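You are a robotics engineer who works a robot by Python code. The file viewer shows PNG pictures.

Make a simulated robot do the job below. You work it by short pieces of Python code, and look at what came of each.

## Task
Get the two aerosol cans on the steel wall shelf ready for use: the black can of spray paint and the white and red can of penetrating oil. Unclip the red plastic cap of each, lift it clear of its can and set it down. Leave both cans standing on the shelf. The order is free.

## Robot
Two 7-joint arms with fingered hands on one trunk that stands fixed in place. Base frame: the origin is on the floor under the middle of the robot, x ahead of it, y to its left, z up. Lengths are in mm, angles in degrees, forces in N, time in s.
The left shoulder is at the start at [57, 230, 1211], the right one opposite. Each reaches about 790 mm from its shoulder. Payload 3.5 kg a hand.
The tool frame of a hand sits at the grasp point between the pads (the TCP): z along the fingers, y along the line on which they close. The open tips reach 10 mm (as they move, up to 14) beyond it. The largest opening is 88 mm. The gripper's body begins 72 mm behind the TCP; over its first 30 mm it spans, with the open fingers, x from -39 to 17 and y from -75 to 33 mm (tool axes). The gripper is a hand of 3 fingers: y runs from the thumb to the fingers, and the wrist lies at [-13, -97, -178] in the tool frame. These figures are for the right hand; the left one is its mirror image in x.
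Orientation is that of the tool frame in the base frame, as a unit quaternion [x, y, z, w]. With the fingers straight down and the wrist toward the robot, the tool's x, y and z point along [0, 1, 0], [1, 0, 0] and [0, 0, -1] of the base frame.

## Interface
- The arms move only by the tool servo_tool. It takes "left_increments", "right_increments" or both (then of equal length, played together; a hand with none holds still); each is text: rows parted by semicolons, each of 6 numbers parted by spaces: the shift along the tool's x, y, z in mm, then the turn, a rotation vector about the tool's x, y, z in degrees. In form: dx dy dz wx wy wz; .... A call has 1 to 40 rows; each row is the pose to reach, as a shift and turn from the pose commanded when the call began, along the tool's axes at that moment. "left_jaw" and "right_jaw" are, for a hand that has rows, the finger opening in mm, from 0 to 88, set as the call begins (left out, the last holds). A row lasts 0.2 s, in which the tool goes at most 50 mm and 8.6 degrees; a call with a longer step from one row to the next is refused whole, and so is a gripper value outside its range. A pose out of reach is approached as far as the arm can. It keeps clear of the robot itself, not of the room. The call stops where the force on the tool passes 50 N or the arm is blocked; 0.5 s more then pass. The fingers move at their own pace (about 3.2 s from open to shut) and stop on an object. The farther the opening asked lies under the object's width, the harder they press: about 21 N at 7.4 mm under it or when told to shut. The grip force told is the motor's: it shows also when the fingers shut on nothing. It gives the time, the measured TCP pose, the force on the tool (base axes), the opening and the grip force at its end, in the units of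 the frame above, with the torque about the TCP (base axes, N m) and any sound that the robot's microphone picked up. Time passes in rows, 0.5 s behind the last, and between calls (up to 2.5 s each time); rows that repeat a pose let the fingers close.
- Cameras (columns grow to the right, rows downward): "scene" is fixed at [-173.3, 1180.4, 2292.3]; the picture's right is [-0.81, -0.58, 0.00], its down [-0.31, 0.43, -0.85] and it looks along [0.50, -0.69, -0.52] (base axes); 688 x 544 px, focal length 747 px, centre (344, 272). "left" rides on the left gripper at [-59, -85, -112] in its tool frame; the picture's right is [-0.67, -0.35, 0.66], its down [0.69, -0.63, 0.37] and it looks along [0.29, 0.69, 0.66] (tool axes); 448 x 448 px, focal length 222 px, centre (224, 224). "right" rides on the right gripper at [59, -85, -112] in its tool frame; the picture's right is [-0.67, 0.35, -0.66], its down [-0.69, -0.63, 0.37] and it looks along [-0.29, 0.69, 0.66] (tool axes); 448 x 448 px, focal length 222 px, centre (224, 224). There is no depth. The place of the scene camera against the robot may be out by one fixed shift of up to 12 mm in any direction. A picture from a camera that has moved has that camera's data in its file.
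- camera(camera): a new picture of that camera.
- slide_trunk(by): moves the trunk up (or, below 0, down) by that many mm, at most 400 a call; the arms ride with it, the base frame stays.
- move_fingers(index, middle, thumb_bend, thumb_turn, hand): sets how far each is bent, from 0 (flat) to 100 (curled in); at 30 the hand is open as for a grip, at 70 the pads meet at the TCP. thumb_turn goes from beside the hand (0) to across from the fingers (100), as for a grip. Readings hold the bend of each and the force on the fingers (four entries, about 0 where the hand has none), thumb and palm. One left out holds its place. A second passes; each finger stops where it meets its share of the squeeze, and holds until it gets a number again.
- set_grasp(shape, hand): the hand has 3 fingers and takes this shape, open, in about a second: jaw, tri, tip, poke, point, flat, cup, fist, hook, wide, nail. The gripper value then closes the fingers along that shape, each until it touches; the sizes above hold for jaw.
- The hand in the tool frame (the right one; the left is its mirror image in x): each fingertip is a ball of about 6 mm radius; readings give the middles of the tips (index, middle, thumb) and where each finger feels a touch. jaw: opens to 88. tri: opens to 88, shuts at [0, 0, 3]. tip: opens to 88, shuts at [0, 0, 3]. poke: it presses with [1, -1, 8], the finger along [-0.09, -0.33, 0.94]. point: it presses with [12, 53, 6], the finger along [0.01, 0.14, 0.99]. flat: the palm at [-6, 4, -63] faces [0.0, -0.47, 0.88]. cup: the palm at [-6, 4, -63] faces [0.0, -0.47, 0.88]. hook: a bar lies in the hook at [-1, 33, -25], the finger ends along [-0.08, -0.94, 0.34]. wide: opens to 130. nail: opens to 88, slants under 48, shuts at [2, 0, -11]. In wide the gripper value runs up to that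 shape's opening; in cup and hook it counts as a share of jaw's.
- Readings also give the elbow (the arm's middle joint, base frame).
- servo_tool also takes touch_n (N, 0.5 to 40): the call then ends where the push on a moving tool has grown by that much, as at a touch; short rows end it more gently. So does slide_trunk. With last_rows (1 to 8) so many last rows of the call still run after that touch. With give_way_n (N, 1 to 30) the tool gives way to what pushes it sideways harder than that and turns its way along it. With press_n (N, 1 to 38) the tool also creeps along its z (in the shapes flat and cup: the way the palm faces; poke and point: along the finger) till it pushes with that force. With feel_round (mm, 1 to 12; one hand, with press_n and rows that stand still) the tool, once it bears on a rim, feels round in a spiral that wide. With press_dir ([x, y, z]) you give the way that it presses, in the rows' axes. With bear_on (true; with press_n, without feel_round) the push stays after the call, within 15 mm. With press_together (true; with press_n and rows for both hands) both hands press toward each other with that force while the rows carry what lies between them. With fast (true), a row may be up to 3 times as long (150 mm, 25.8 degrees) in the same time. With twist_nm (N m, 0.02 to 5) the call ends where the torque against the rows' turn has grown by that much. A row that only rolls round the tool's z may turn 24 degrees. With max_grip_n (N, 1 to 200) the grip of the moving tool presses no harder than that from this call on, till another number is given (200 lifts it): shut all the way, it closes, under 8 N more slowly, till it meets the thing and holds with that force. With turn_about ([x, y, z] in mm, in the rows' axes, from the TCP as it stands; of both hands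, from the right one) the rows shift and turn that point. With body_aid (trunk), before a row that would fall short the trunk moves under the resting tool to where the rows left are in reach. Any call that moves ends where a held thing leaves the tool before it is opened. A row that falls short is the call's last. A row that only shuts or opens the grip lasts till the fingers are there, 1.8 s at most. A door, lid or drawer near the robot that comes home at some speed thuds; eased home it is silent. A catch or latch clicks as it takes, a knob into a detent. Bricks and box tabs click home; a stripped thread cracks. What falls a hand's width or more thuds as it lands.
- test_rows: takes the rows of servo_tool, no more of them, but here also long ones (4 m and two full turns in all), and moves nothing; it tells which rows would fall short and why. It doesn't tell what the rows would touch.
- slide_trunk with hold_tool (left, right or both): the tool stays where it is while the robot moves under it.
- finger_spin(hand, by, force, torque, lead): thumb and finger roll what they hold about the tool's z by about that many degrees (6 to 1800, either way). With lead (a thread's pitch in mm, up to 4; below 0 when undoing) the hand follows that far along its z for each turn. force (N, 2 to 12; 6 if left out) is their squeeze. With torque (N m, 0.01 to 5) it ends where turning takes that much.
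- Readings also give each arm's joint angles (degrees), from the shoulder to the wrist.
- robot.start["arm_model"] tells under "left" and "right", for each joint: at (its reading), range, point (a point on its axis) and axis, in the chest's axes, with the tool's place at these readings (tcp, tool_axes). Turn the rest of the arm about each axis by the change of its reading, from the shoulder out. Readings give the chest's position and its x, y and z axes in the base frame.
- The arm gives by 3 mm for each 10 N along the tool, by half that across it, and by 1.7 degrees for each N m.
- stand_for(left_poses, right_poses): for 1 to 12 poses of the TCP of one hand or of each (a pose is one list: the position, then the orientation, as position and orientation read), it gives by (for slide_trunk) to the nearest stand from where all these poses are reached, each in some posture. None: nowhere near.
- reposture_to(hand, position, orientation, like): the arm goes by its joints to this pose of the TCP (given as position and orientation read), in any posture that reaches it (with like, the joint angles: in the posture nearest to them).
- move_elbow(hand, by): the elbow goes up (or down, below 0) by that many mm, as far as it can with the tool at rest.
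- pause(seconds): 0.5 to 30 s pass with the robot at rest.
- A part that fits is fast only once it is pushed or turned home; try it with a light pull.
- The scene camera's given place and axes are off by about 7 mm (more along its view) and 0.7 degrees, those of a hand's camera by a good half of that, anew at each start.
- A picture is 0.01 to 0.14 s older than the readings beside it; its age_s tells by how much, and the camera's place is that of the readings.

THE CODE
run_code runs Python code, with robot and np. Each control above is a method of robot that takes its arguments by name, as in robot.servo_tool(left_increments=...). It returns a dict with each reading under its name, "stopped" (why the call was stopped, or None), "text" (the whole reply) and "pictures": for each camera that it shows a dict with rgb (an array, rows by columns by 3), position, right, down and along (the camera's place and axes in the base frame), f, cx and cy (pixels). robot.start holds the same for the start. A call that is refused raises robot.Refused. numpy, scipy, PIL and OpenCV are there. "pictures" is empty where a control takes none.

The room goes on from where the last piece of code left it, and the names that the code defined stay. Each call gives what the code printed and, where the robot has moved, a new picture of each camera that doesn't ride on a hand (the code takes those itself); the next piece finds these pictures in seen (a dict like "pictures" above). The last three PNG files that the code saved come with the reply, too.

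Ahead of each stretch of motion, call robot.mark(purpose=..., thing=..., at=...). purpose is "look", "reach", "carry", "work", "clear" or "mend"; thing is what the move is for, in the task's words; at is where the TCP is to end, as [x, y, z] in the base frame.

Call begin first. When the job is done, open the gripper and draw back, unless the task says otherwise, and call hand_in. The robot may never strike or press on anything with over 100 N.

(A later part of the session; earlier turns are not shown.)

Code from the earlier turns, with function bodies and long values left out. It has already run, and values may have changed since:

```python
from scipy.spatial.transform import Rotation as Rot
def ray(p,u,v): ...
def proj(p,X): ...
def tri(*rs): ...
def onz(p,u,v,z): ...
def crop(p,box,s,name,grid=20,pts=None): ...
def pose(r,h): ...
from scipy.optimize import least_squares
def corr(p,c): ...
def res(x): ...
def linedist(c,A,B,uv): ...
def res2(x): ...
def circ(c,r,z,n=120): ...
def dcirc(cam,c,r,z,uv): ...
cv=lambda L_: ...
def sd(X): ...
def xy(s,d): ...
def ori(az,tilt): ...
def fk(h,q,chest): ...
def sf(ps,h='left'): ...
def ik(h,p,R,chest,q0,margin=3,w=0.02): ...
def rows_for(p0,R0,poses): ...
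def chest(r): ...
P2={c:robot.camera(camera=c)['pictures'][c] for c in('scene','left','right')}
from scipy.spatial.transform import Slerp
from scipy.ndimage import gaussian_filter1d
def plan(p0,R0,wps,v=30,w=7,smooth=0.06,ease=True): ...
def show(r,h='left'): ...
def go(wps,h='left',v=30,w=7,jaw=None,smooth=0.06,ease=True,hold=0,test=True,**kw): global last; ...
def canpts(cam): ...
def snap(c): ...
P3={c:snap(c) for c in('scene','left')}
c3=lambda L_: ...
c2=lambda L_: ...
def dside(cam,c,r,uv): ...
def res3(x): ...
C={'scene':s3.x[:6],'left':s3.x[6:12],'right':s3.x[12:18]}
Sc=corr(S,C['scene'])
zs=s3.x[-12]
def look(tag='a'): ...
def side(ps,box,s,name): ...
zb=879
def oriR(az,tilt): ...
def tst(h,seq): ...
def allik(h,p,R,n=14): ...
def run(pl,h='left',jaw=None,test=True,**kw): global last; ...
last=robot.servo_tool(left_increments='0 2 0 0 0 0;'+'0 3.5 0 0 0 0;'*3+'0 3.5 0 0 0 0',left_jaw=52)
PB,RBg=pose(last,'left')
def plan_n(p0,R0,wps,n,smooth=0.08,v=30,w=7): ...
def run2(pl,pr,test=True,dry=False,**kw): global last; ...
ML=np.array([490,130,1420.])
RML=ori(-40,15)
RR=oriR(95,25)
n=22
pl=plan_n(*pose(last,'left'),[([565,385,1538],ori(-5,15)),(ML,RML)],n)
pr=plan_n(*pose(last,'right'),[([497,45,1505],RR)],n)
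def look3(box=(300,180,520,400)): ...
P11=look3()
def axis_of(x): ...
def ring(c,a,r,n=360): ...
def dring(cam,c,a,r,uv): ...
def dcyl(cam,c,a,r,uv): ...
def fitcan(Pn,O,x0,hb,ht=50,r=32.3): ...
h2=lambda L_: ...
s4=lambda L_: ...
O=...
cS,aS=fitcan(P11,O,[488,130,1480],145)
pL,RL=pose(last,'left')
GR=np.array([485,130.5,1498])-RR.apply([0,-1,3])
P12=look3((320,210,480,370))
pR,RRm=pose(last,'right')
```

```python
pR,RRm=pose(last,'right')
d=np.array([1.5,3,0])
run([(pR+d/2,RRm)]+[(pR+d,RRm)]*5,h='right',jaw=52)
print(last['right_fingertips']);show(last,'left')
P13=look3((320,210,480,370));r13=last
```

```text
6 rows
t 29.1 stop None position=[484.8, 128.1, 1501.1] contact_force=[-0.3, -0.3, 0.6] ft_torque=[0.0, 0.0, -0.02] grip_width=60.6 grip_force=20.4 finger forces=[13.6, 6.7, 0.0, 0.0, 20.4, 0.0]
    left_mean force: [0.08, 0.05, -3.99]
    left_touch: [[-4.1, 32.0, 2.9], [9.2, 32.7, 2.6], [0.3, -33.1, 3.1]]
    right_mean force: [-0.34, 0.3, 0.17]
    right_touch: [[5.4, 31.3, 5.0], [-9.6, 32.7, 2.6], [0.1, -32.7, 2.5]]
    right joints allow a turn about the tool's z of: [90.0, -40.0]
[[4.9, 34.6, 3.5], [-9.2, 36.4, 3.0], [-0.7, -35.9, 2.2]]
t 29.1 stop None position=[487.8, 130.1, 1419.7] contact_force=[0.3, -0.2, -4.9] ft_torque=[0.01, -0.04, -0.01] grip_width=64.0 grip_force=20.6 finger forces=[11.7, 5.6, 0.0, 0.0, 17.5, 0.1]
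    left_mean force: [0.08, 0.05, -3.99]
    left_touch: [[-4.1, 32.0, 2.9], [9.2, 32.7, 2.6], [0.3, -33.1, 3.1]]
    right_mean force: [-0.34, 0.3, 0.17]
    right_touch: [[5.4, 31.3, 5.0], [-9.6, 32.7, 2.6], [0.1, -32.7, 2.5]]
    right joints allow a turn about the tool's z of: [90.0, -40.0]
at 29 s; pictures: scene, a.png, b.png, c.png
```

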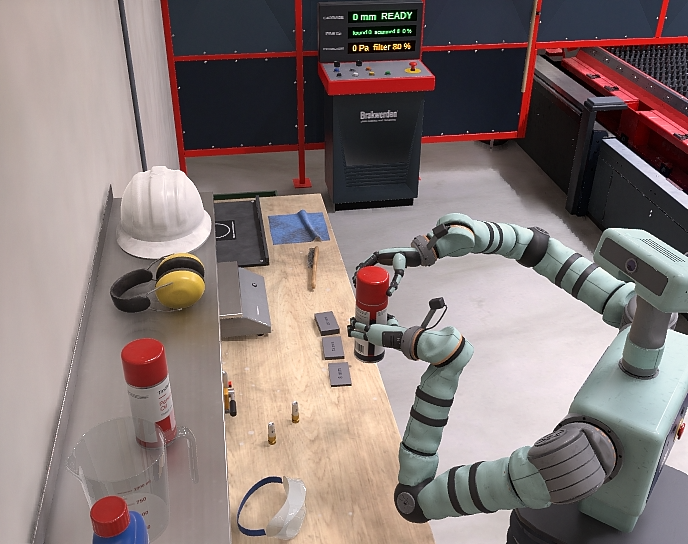

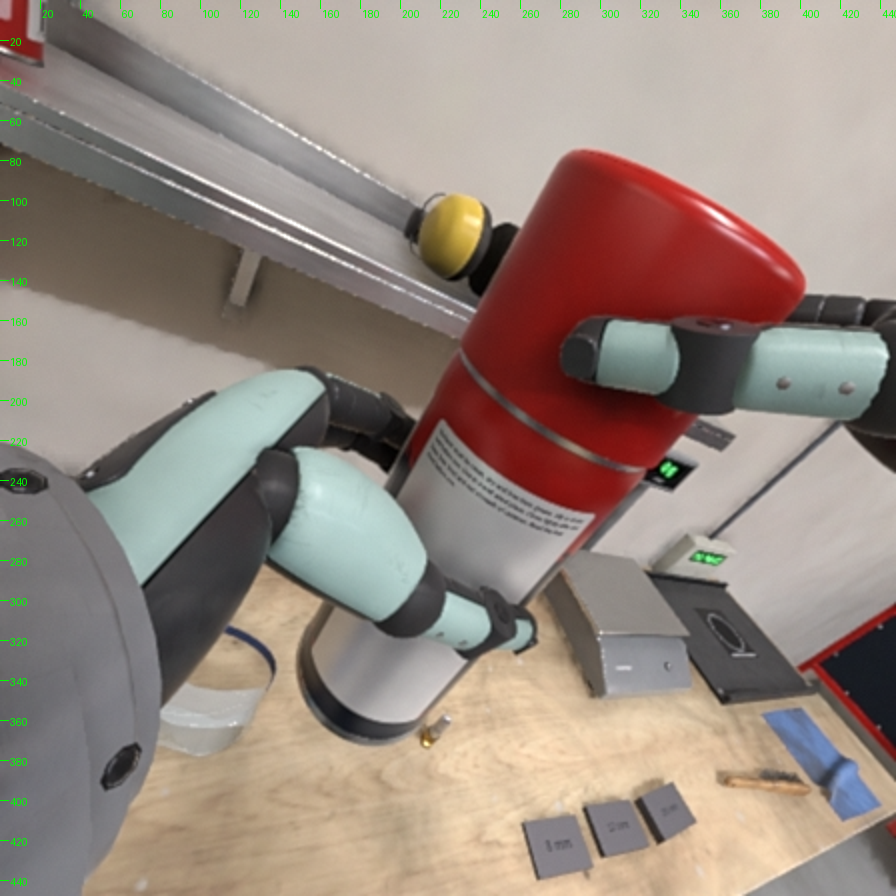

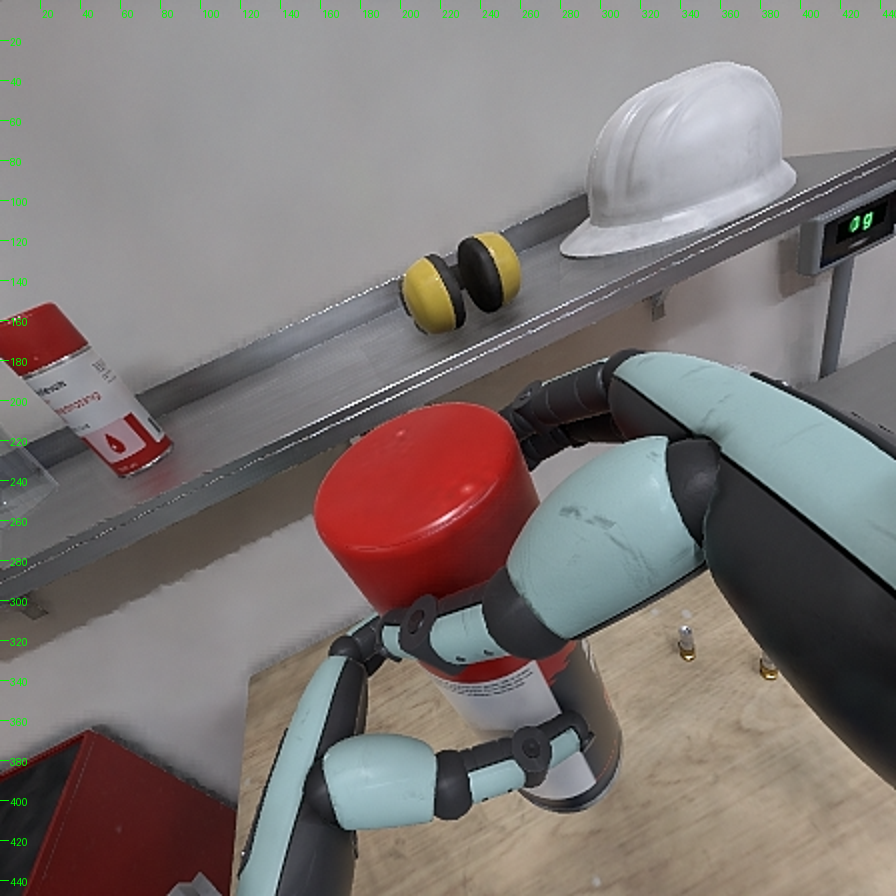

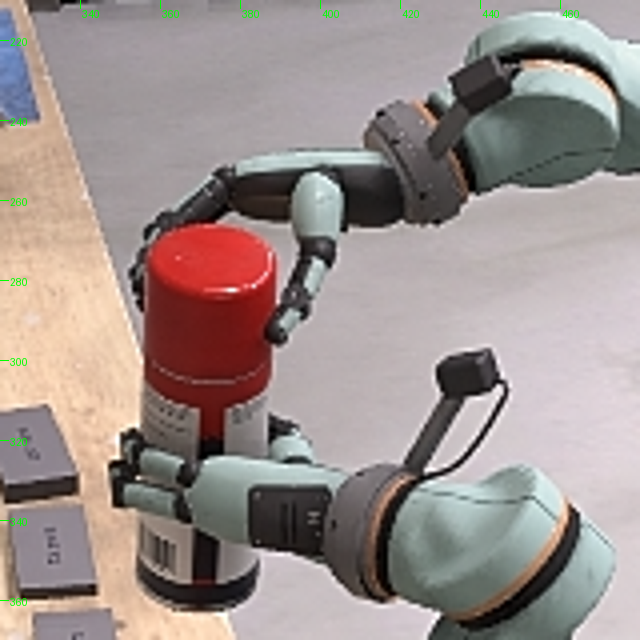

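```python
pR,RRm=pose(last,'right')
robot.mark(purpose="work",thing="red cap of the black can of spray paint",at=[float(v) for v in pR+aS*16])
run([(pR+aS*16,RRm)],h='right');show(last,'left')
P14=look3((320,210,480,370));r14=last
```

```text
1 rows
t 29.8 stop None position=[483.0, 129.8, 1516.8] contact_force=[-0.2, -0.2, -0.6] ft_torque=[0.02, -0.01, 0.0] grip_width=60.6 grip_force=21.1 finger forces=[13.5, 7.1, 0.0, 0.1, 20.7, 0.1]
    left_touch: [[-3.9, 31.9, 3.4], [8.8, 31.2, 3.2], [-0.5, -33.5, 4.1]]
    right_touch: [[5.2, 31.7, 4.8], [-8.9, 33.4, 3.4], [-1.1, -32.5, 2.2]]
    right joints allow a turn about the tool's z of: [90.0, -40.0]
    heard: pop
t 29.8 stop None position=[487.4, 130.5, 1419.8] contact_force=[0.4, -0.9, -4.1] ft_torque=[0.0, -0.01, 0.01] grip_width=64.0 grip_force=21.0 finger forces=[11.9, 5.9, 0.0, 0.1, 17.7, 0.0]
    left_touch: [[-3.9, 31.9, 3.4], [8.8, 31.2, 3.2], [-0.5, -33.5, 4.1]]
    right_touch: [[5.2, 31.7, 4.8], [-8.9, 33.4, 3.4], [-1.1, -32.5, 2.2]]
    right joints allow a turn about the tool's z of: [90.0, -40.0]
    heard: pop
at 30 s; pictures: scene, a.png, b.png, c.png
```

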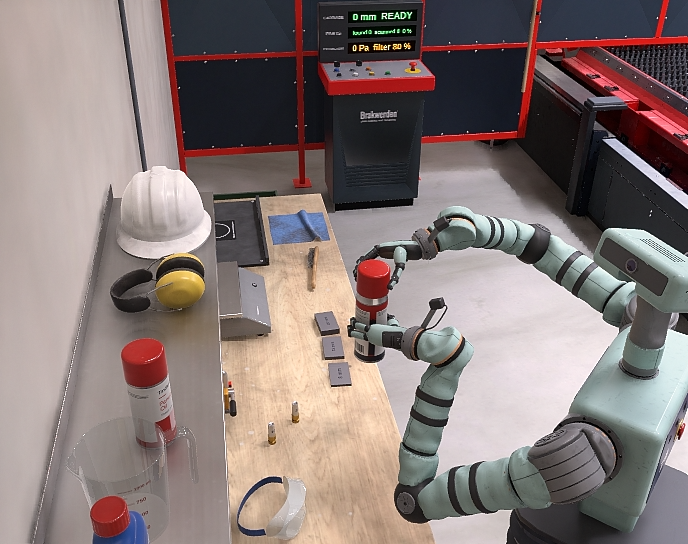

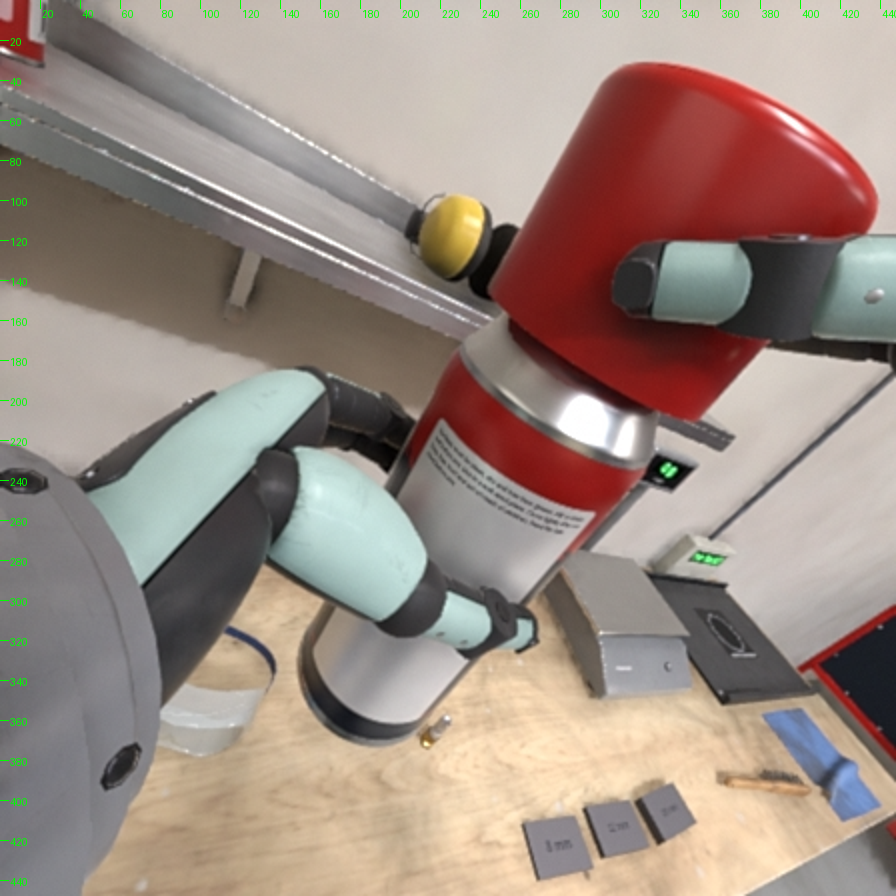

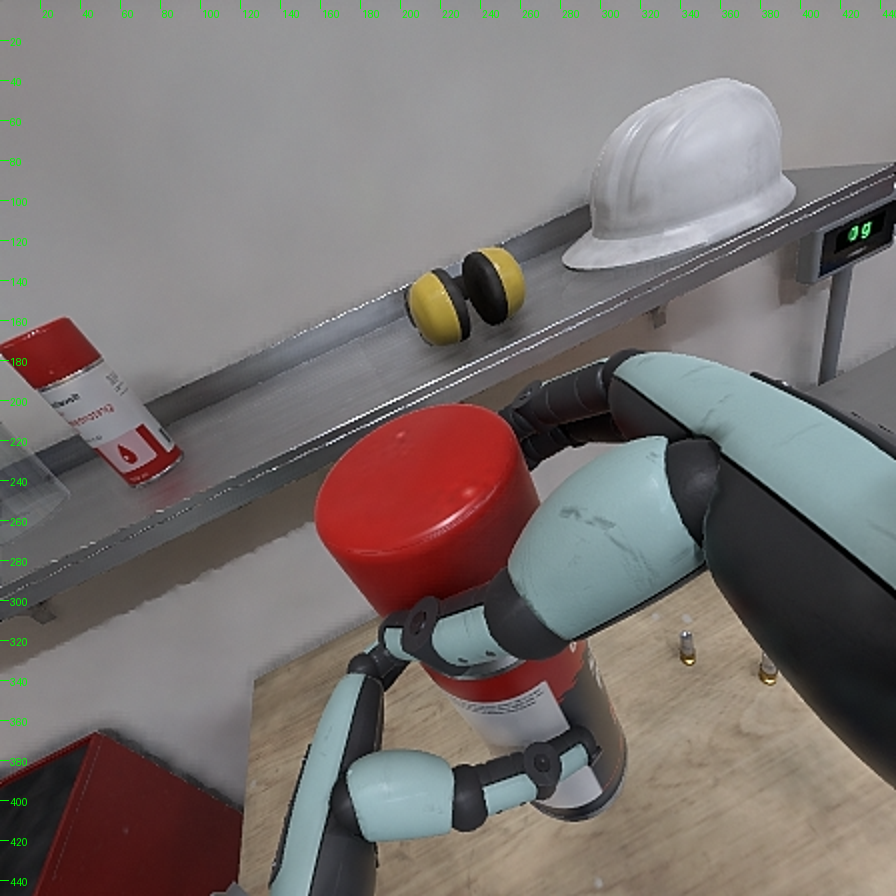

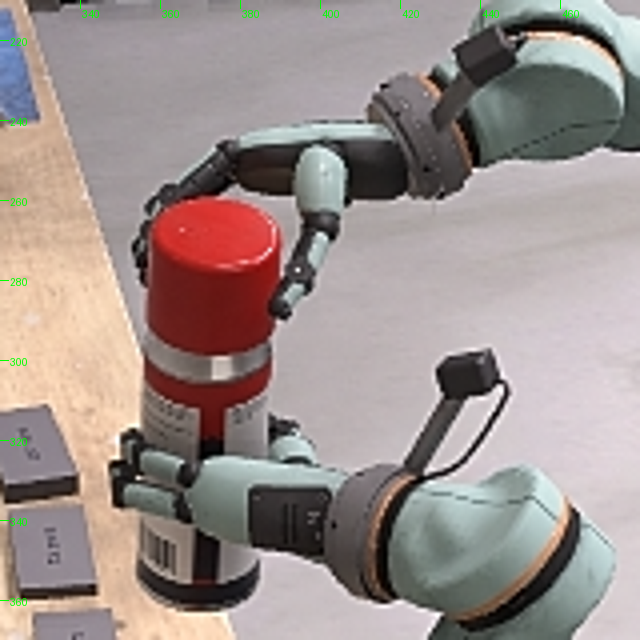

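```python
def upright(R,a):
    v=np.cross(a,[0,0,1]);return Rot.from_rotvec(v/np.linalg.norm(v)*np.arcsin(np.linalg.norm(v)))*R
pR,RRm=pose(last,'right');pL,RL=pose(last,'left')
RRs=upright(RRm,aS);RBs=RBg*Rot.from_rotvec([0,np.radians(1.7),0])
K1=np.array([440,105,zb+22.])
n=36
up=pR+aS*46
pr=[(pR+aS*s,RRm) for s in(10,26,41)]+plan_n(pR+aS*44,RRm,[(up+[0,-10,3],RRm),([475,45,1545],RRs),([455,70,1300],RRs),(K1+[0,0,35],RRs)],n-3,smooth=0.025)
pl=[(pL,RL)]*4+plan_n(pL,RL,[([555,370,1540],ori(-5,16)),(PB+[2,1,14],RBs)],24)
pl+=[pl[-1]]*(n-len(pl))
print(np.array([np.r_[a[0],b[0],sd(a[0])[1]] for a,b in zip(pl,pr)]).round())
robot.mark(purpose="carry",thing="red cap of the spray paint to the bench, and the black can back to the shelf",at=[float(v) for v in K1])
if run2(pl,pr):
    P15=look3((130,230,330,430));r15=last
```

```text
[[ 487.  130. 1420.  483.  130. 1527. -302.]
 [ 487.  130. 1420.  482.  130. 1543. -302.]
 [ 487.  130. 1420.  482.  130. 1558. -302.]
 [ 487.  130. 1420.  481.  127. 1561. -302.]
 [ 488.  134. 1421.  481.  117. 1561. -299.]
 [ 490.  141. 1425.  480.  102. 1560. -292.]
 [ 494.  152. 1431.  478.   81. 1555. -282.]
 [ 498.  168. 1439.  476.   60. 1547. -267.]
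 [ 503.  186. 1447.  474.   49. 1532. -252.]
 [ 508.  203. 1456.  472.   49. 1511. -236.]
 [ 513.  220. 1465.  470.   51. 1487. -221.]
 [ 518.  237. 1473.  468.   53. 1463. -205.]
 [ 522.  254. 1482.  466.   56. 1440. -189.]
 [ 527.  272. 1491.  464.   58. 1416. -174.]
 [ 532.  289. 1499.  463.   61. 1392. -158.]
 [ 537.  306. 1508.  461.   63. 1369. -142.]
 [ 542.  323. 1516.  459.   65. 1345. -127.]
 [ 548.  340. 1524.  457.   68. 1321. -111.]
 [ 554.  357. 1530.  455.   70. 1297.  -94.]
 [ 562.  374. 1534.  454.   73. 1274.  -77.]
 [ 572.  390. 1536.  453.   75. 1250.  -58.]
 [ 583.  406. 1536.  452.   77. 1226.  -39.]
 [ 595.  422. 1536.  451.   79. 1202.  -20.]
 [ 607.  437. 1534.  450.   82. 1179.   -0.]
 [ 618.  452. 1533.  449.   84. 1155.   18.]
 [ 626.  462. 1532.  448.   86. 1131.   31.]
 [ 631.  469. 1532.  447.   89. 1107.   39.]
 [ 633.  472. 1531.  446.   91. 1083.   43.]
 [ 633.  472. 1531.  445.   93. 1060.   43.]
 [ 633.  472. 1531.  444.   95. 1036.   43.]
 [ 633.  472. 1531.  443.   98. 1012.   43.]
 [ 633.  472. 1531.  442.  100.  988.   43.]
 [ 633.  472. 1531.  441.  102.  966.   43.]
 [ 633.  472. 1531.  441.  104.  950.   43.]
 [ 633.  472. 1531.  440.  105.  940.   43.]
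 [ 633.  472. 1531.  440.  105.  936.   43.]]
36 rows
t 38.0 stop None position=[635.2, 471.1, 1532.1] contact_force=[-1.4, 0.5, -3.3] ft_torque=[-0.03, 0.02, 0.01] grip_width=63.9 grip_force=20.9 finger forces=[11.7, 6.6, 0.0, 0.0, 18.2, 0.1]
    left_touch: [[-4.4, 32.0, 2.5], [9.2, 31.8, 3.3], [0.9, -33.3, 2.7]]
    right_touch: [[5.1, 32.6, 4.1], [-8.4, 33.3, 2.6], [0.9, -31.8, 2.1]]
    left joints allow a turn about the tool's z of: [210.0, -70.0]
    right joints allow a turn about the tool's z of: [110.0, -40.0]
t 38.0 stop None position=[442.3, 106.2, 936.3] contact_force=[-0.4, 1.1, -0.7] ft_torque=[0.02, 0.01, 0.02] grip_width=58.6 grip_force=18.5 finger forces=[11.2, 7.0, 0.0, 0.0, 18.3, 0.0]
    left_touch: [[-4.4, 32.0, 2.5], [9.2, 31.8, 3.3], [0.9, -33.3, 2.7]]
    right_touch: [[5.1, 32.6, 4.1], [-8.4, 33.3, 2.6], [0.9, -31.8, 2.1]]
    left joints allow a turn about the tool's z of: [210.0, -70.0]
    right joints allow a turn about the tool's z of: [110.0, -40.0]
[67.7, 46.7, -4.3, 78.1, 27.6, -103.2, 145.1] [35.1, 14.4, -68.2, 62.5, -135.9, -3.8, -104.2]
at 38 s; pictures: scene, a.png, b.png, c.png
```

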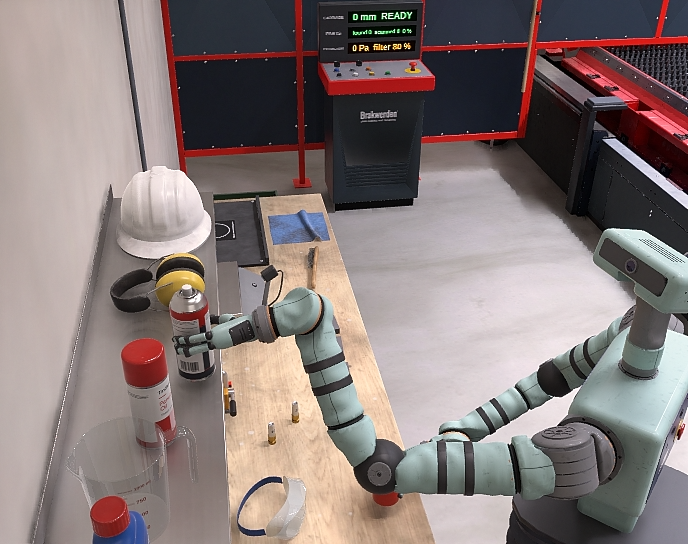

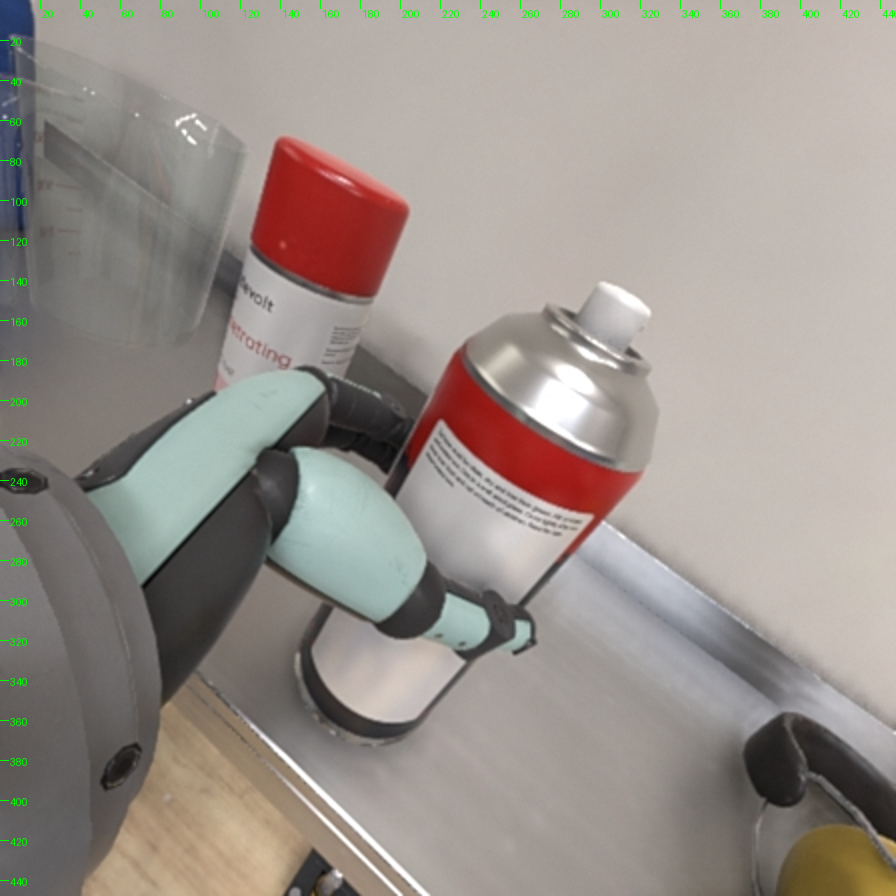

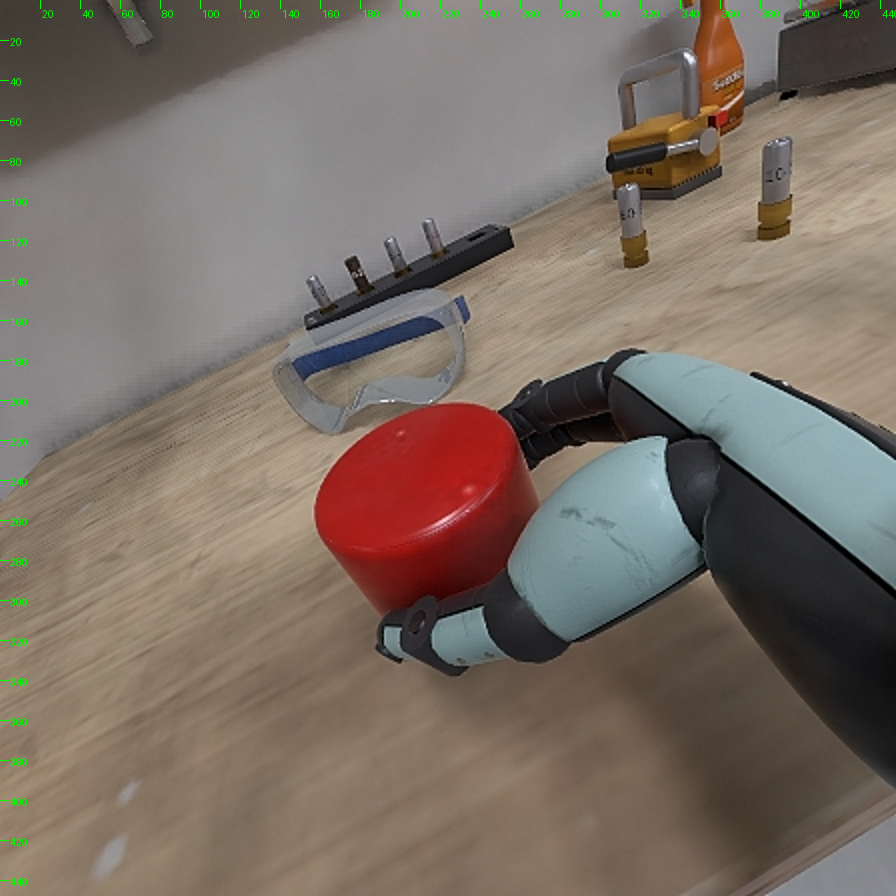

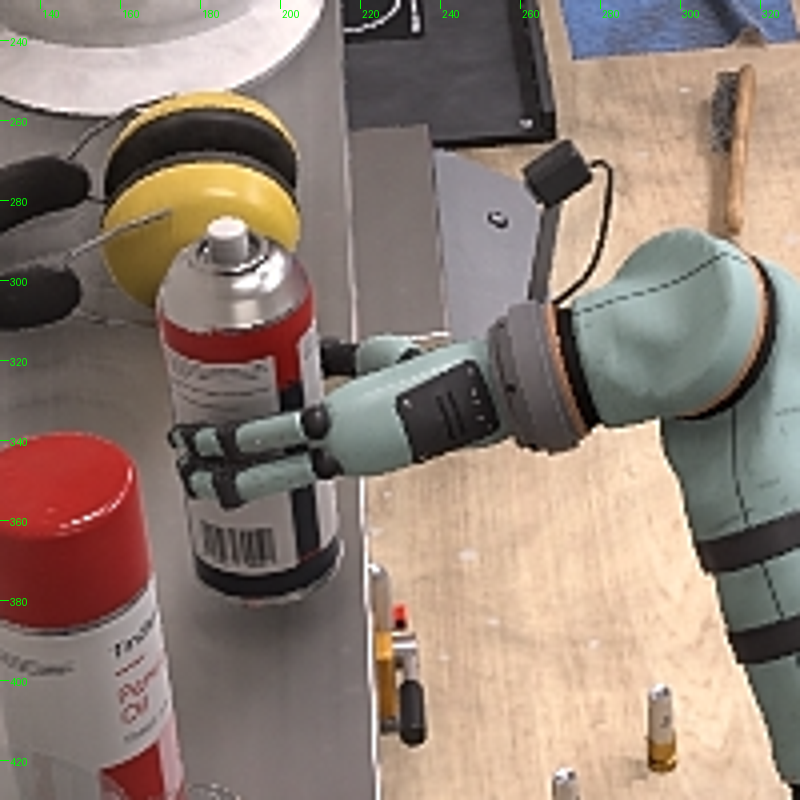

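```python
pL,RL=pose(last,'left')
robot.mark(purpose="carry",thing="black can of spray paint",at=[float(v) for v in pL-[0,0,15]])
run([(pL-[0,0,s],RL) for s in(3,7,10.5,13,14.5,16,17)],touch_n=3)
pR,RRm=pose(last,'right')
robot.mark(purpose="carry",thing="red cap of the black can of spray paint",at=[float(v) for v in K1])
run([(pR-[0,0,s],RRm) for s in(4,9,14,19,24,28,31,33,35,37,39,41,43,45)],h='right',touch_n=2);show(last,'left')
P16=look3((130,230,330,430));r16=last
```

```text
7 rows
t 40.0 stop stopped in row 7 (left hand): the force on the tool changed by as much as was asked; the commanded pose now lies on the row's line, as far along as the tool got position=[633.0, 470.8, 1518.5] contact_force=[0.4, 1.2, -2.9] ft_torque=[0.04, -0.03, -0.04] grip_width=63.9 grip_force=21.0 finger forces=[11.7, 6.3, 0.0, 0.0, 18.2, 0.0]
    left_touch: [[-4.1, 32.4, 2.9], [9.8, 31.3, 2.6], [0.1, -33.2, 3.6]]
    right_touch: [[4.9, 31.5, 4.2], [-8.4, 32.8, 3.8], [-0.7, -31.4, 1.9]]
    left joints allow a turn about the tool's z of: [360.0, -80.0]
    stopped in row 7 (left hand): the force on the tool changed by as much as was asked; the commanded pose now lies on the row's line, as far along as the tool got
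14 rows
t 42.8 stop stopped in row 12 (right hand): the force on the tool changed by as much as was asked; the commanded pose now lies on the row's line, as far along as the tool got position=[443.3, 107.3, 900.3] contact_force=[0.8, 0.5, 1.0] ft_torque=[0.02, -0.05, 0.02] grip_width=58.8 grip_force=18.9 finger forces=[11.5, 6.5, 0.0, 0.0, 17.7, 0.1]
    left_touch: [[-3.8, 32.9, 2.8], [9.9, 32.7, 2.6], [0.8, -33.5, 3.0]]
    right_touch: [[5.2, 32.0, 4.7], [-8.9, 32.3, 2.3], [0.1, -32.6, 2.1]]
    right joints allow a turn about the tool's z of: [100.0, -20.0]
    stopped in row 12 (right hand): the force on the tool changed by as much as was asked; the commanded pose now lies on the row's line, as far along as the tool got
t 42.8 stop stopped in row 12 (right hand): the force on the tool changed by as much as was asked; the commanded pose now lies on the row's line, as far along as the tool got position=[633.5, 471.3, 1518.8] contact_force=[0.0, -0.5, -3.0] ft_torque=[0.0, -0.02, 0.0] grip_width=63.9 grip_force=20.4 finger forces=[11.7, 6.4, 0.1, 0.0, 18.2, 0.1]
    left_touch: [[-3.8, 32.9, 2.8], [9.9, 32.7, 2.6], [0.8, -33.5, 3.0]]
    right_touch: [[5.2, 32.0, 4.7], [-8.9, 32.3, 2.3], [0.1, -32.6, 2.1]]
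    right joints allow a turn about the tool's z of: [100.0, -20.0]
    stopped in row 12 (right hand): the force on the tool changed by as much as was asked; the commanded pose now lies on the row's line, as far along as the tool got
at 43 s; pictures: scene, a.png, b.png, c.png
```

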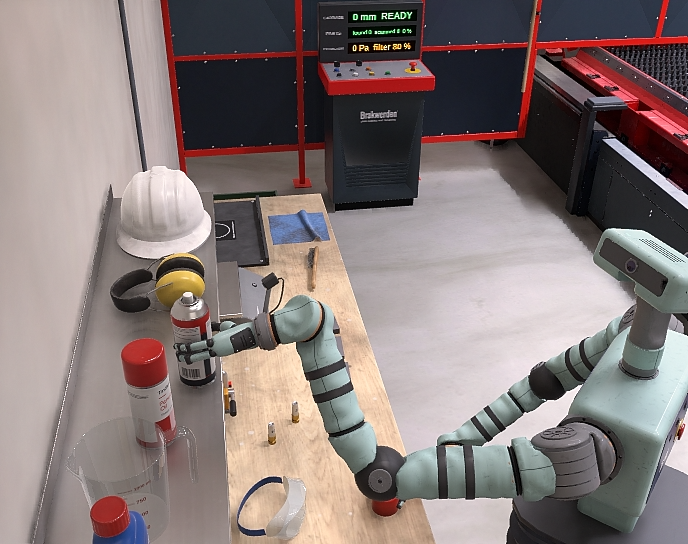

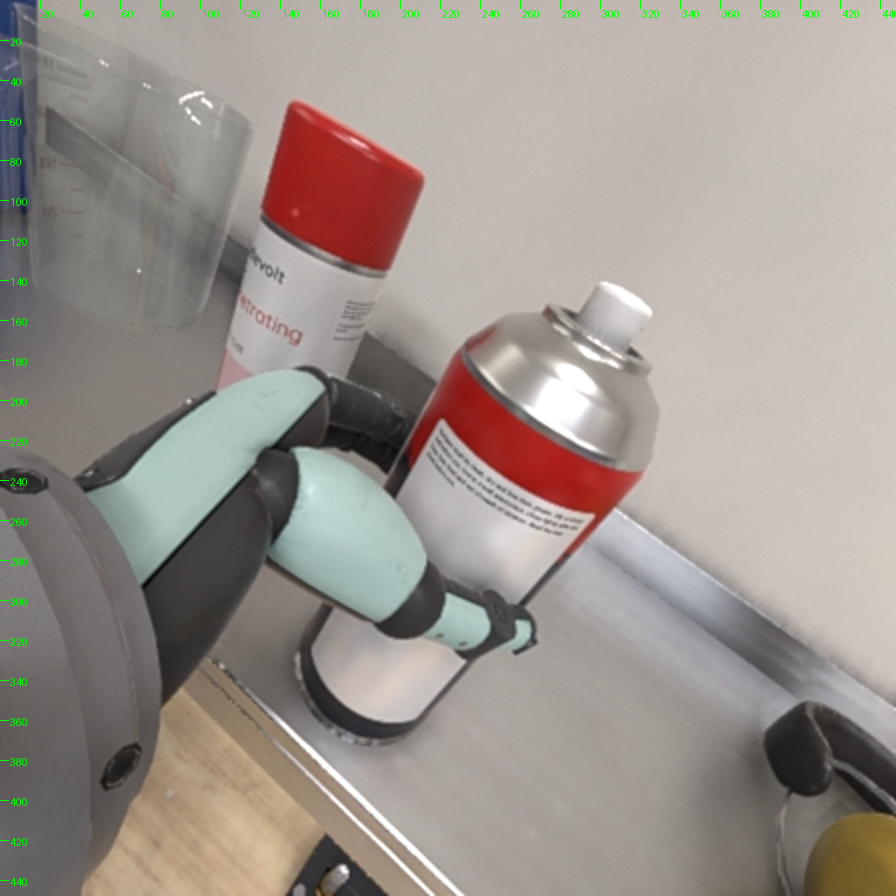

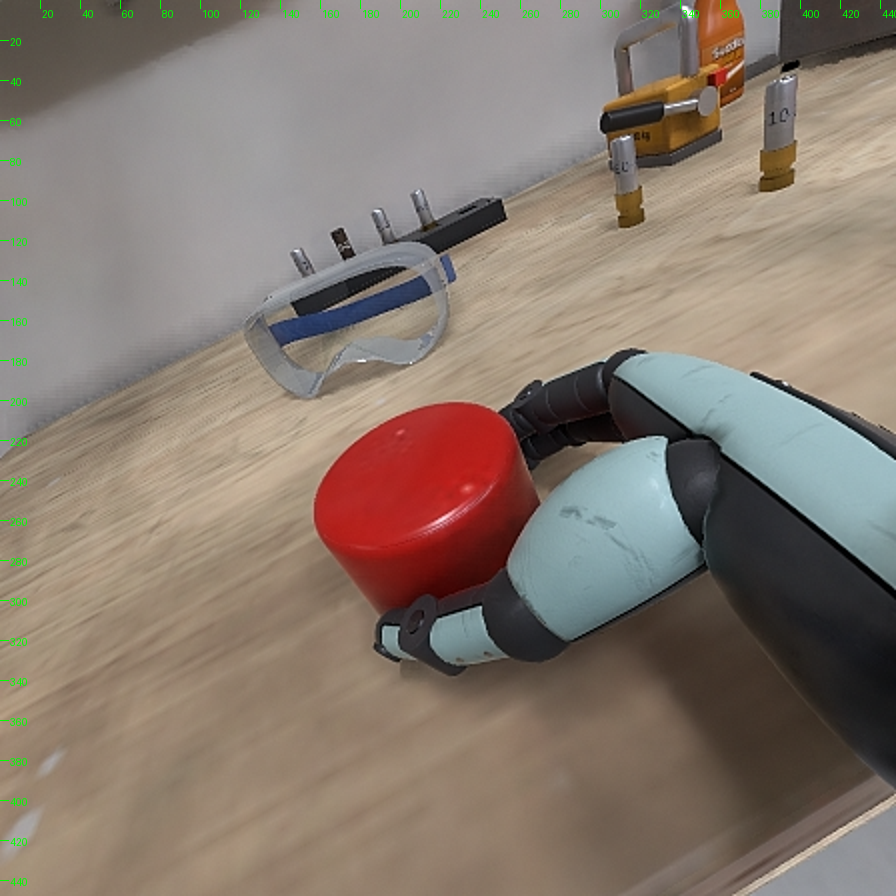

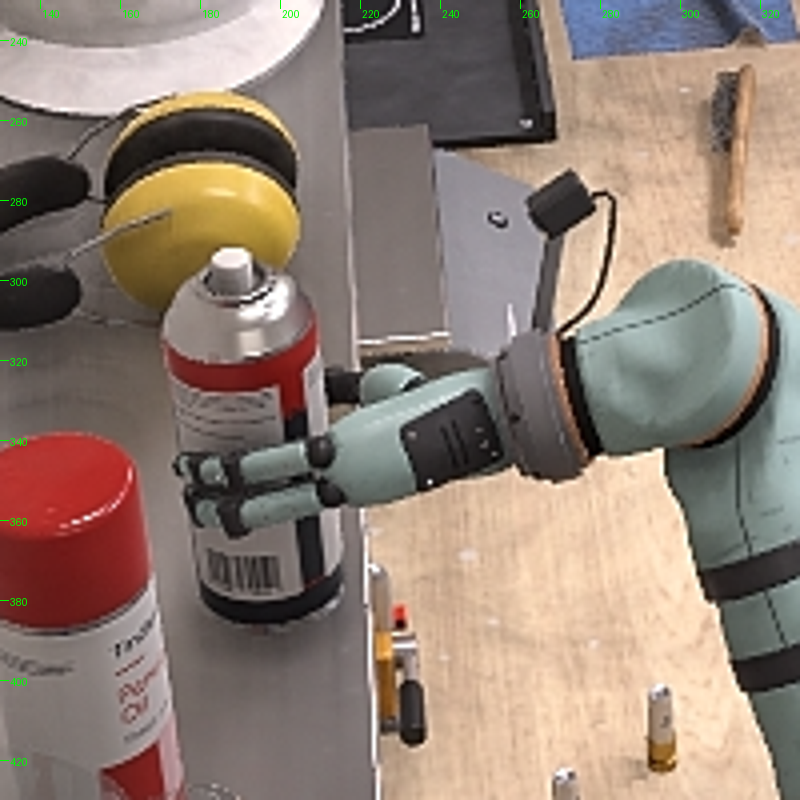

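```python
L16=corr(P16['left'],C['left']);L3=corr(P3['left'],C['left']);L2=corr(P2['left'],C['left'])
def f(x):
    return [dcirc(Sc,x,x[2],x[3],np.array(u)) for u in((125,417),(164,445),(156,460),(120,481),(84,434),(100,423))]+[dcirc(L16,x,x[2],x[3],np.array(u)) for u in((124,62),(98,45))]+[dcirc(Sc,x,x[4],zs,np.array(u)) for u in((135,493),(168,520),(160,500))]+[dcirc(L16,x,x[4],zs,np.array(u)) for u in((80,165),(50,159),(25,146))]
s=least_squares(f,[485,750,58,1578,52],loss='soft_l1');print('jug',s.x,s.fun)
print('handle',tri(ray(Sc,183,433),ray(L3,97,157)))
RO=ori(15,15)
PO=np.array([582.9,615.2,1509])-RO.apply([0,0,1.5])
preO=PO-80*np.array([np.cos(np.radians(15)),np.sin(np.radians(15)),0])
pR,RRm=pose(last,'right');pL,RL=pose(last,'left')
n=24
pl=[(pL-[0,0,.7],RL)]*5+plan_n(pL-[0,0,.7],RL,[([560,465,1520],RL),([515,500,1515],ori(10,15)),(preO,RO)],16);pl+=[pl[-1]]*(n-16)
pr=[(pR,RRm)]*5+plan_n(pR,RRm,[(pR+[4,-45,55],RRm),([497,45,1490],RR)],n,smooth=.03)
run2(pl,pr,dry=True)
crop(P16['left'],(0,0,260,260),4,'a.png',20,canpts(L16))
```

```text
jug [ 481.42  753.31   59.09 1575.76   47.44] [-0.12  0.35 -0.41  0.41 -0.44  0.1  -0.2   0.75  2.86  0.84  1.09 -3.43 -4.28 -3.59]
handle (array([ 444.34,  671.74, 1557.41]), [np.float64(2.2), np.float64(2.2)])
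NOT MOVED every row is in reach
left fingertips at the last pose, as now bent (base frame): [[500.0, 630.0, 1511.0], [496.0, 630.0, 1498.0], [517.0, 560.0, 1506.0]]
right fingertips at the last pose, as now bent (base frame): [[531.0, 51.0, 1494.0], [533.0, 45.0, 1482.0], [461.0, 43.0, 1490.0]]
at 43 s; pictures: scene, a.png
```

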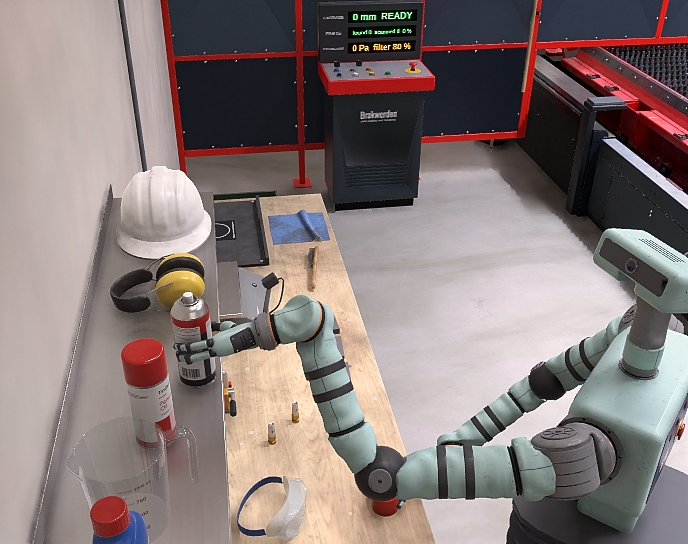

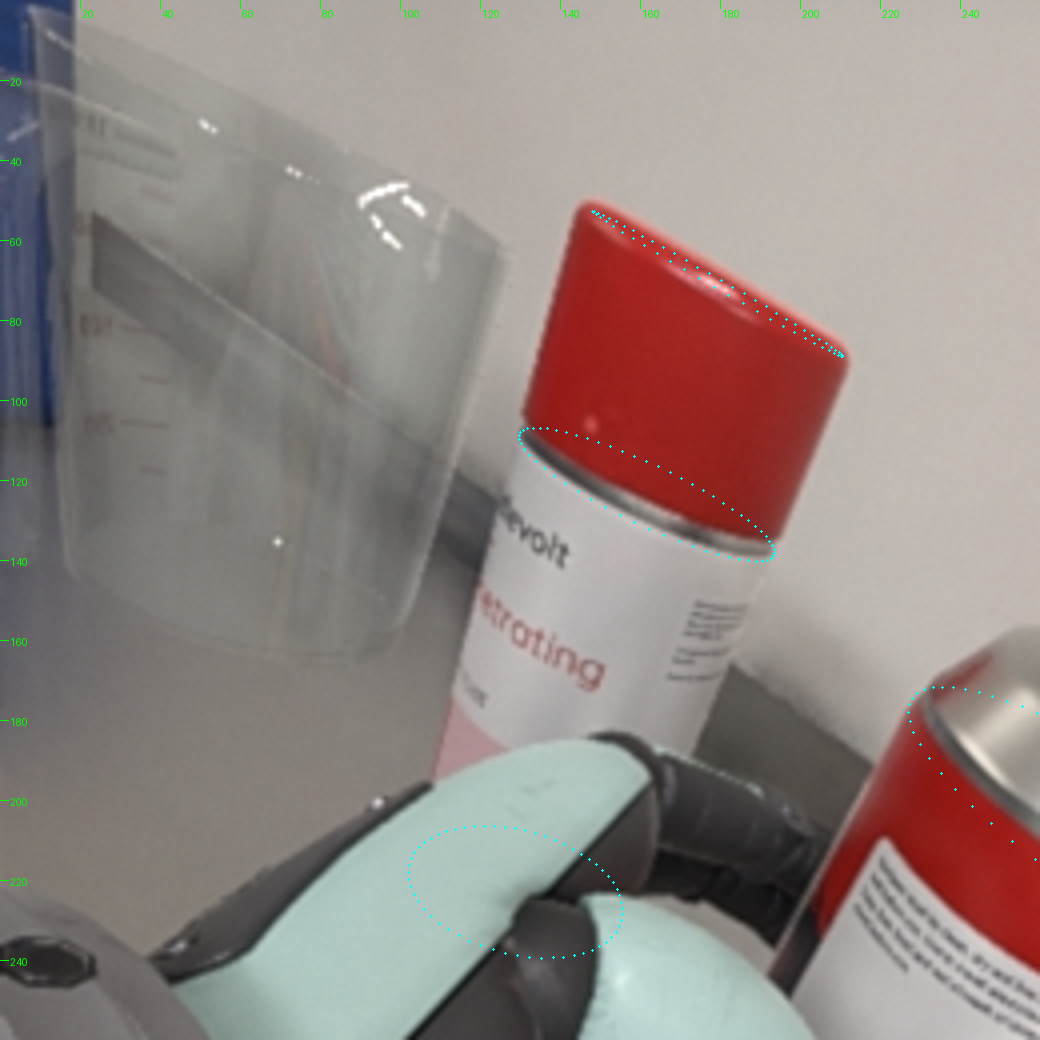

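```python
RO=ori(20,15)
PO=np.array([582.9,615.4,1509])-RO.apply([0,0,2])
preO=PO-68*np.array([np.cos(np.radians(20)),np.sin(np.radians(20)),0])
pR,RRm=pose(last,'right');pL,RL=pose(last,'left')
robot.mark(purpose="clear",thing="black can of spray paint and its red cap",at=[float(v) for v in pL])
run2([(pL-[0,0,.7],RL)]*3,[(pR,RRm)]*3,left_jaw=88,right_jaw=88)
if last['left_grip_width']>80 and last['right_grip_width']>80:
    pR,RRm=pose(last,'right');pL,RL=pose(last,'left');n=24
    pl=plan_n(pL,RL,[([560,466,1520],RL),([518,500,1515],ori(12,15)),(preO,RO)],18,smooth=.06);pl+=[pl[-1]]*(n-18)
    pr=plan_n(pR,RRm,[(pR+[4,-45,55],RRm),([497,45,1490],RR)],n,smooth=.03)
    robot.mark(purpose="reach",thing="white and red can of penetrating oil",at=[float(v) for v in PO])
    run2(pl,pr)
P17=look3((110,260,330,480));r17=last
crop(P17['left'],(0,0,448,448),3,'a.png',20,canpts(corr(P17['left'],C['left'])))
```

```text
3 rows
t 45.4 stop None position=[634.2, 472.0, 1517.8] contact_force=[0.0, -0.3, 0.6] ft_torque=[0.0, 0.0, 0.03] grip_width=86.3 grip_force=0.0 finger forces=[0.1, 0.1, 0.1, 0.0, 0.0, 0.0]
    left_mean force: [-0.15, 0.16, -0.03]
    right_mean force: [0.0, 0.03, -0.03]
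    left joints allow a turn about the tool's z of: [360.0, -80.0]
    right joints allow a turn about the tool's z of: [100.0, -20.0]
t 45.4 stop None position=[442.9, 105.6, 900.7] contact_force=[0.5, 0.6, -0.1] ft_torque=[0.02, 0.03, 0.01] grip_width=86.9 grip_force=0.0 finger forces=[0.0, 0.1, 0.1, 0.0, 0.1, 0.0]
    left_mean force: [-0.15, 0.16, -0.03]
    right_mean force: [0.0, 0.03, -0.03]
    left joints allow a turn about the tool's z of: [360.0, -80.0]
    right joints allow a turn about the tool's z of: [100.0, -20.0]
[65.2, 46.4, -3.6, 79.9, 27.0, -102.9, 145.7] [38.8, 9.9, -77.3, 48.7, -132.3, -16.0, -94.5]
24 rows
t 50.8 stop None position=[518.6, 589.7, 1509.5] contact_force=[0.1, -0.2, -0.1] ft_torque=[0.02, 0.0, 0.0] grip_width=86.3 grip_force=0.1 finger forces=[0.0, 0.1, 0.0, 0.0, 0.0, 0.0]
    left joints allow a turn about the tool's z of: [340.0, -110.0]
    right joints allow a turn about the tool's z of: [120.0, -40.0]
t 50.8 stop None position=[494.1, 46.1, 1491.8] contact_force=[-0.6, -0.4, 0.2] ft_torque=[-0.01, -0.01, -0.03] grip_width=86.9 grip_force=0.1 finger forces=[0.0, 0.0, 0.1, 0.0, 0.1, 0.0]
    left joints allow a turn about the tool's z of: [340.0, -110.0]
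    right joints allow a turn about the tool's z of: [120.0, -40.0]
[49.3, 55.5, 11.1, 93.9, 28.2, -112.3, 148.2] [80.4, 41.8, -36.5, 98.2, -123.8, 65.4, -105.9]
at 51 s; pictures: scene, b.png, c.png, a.png
```

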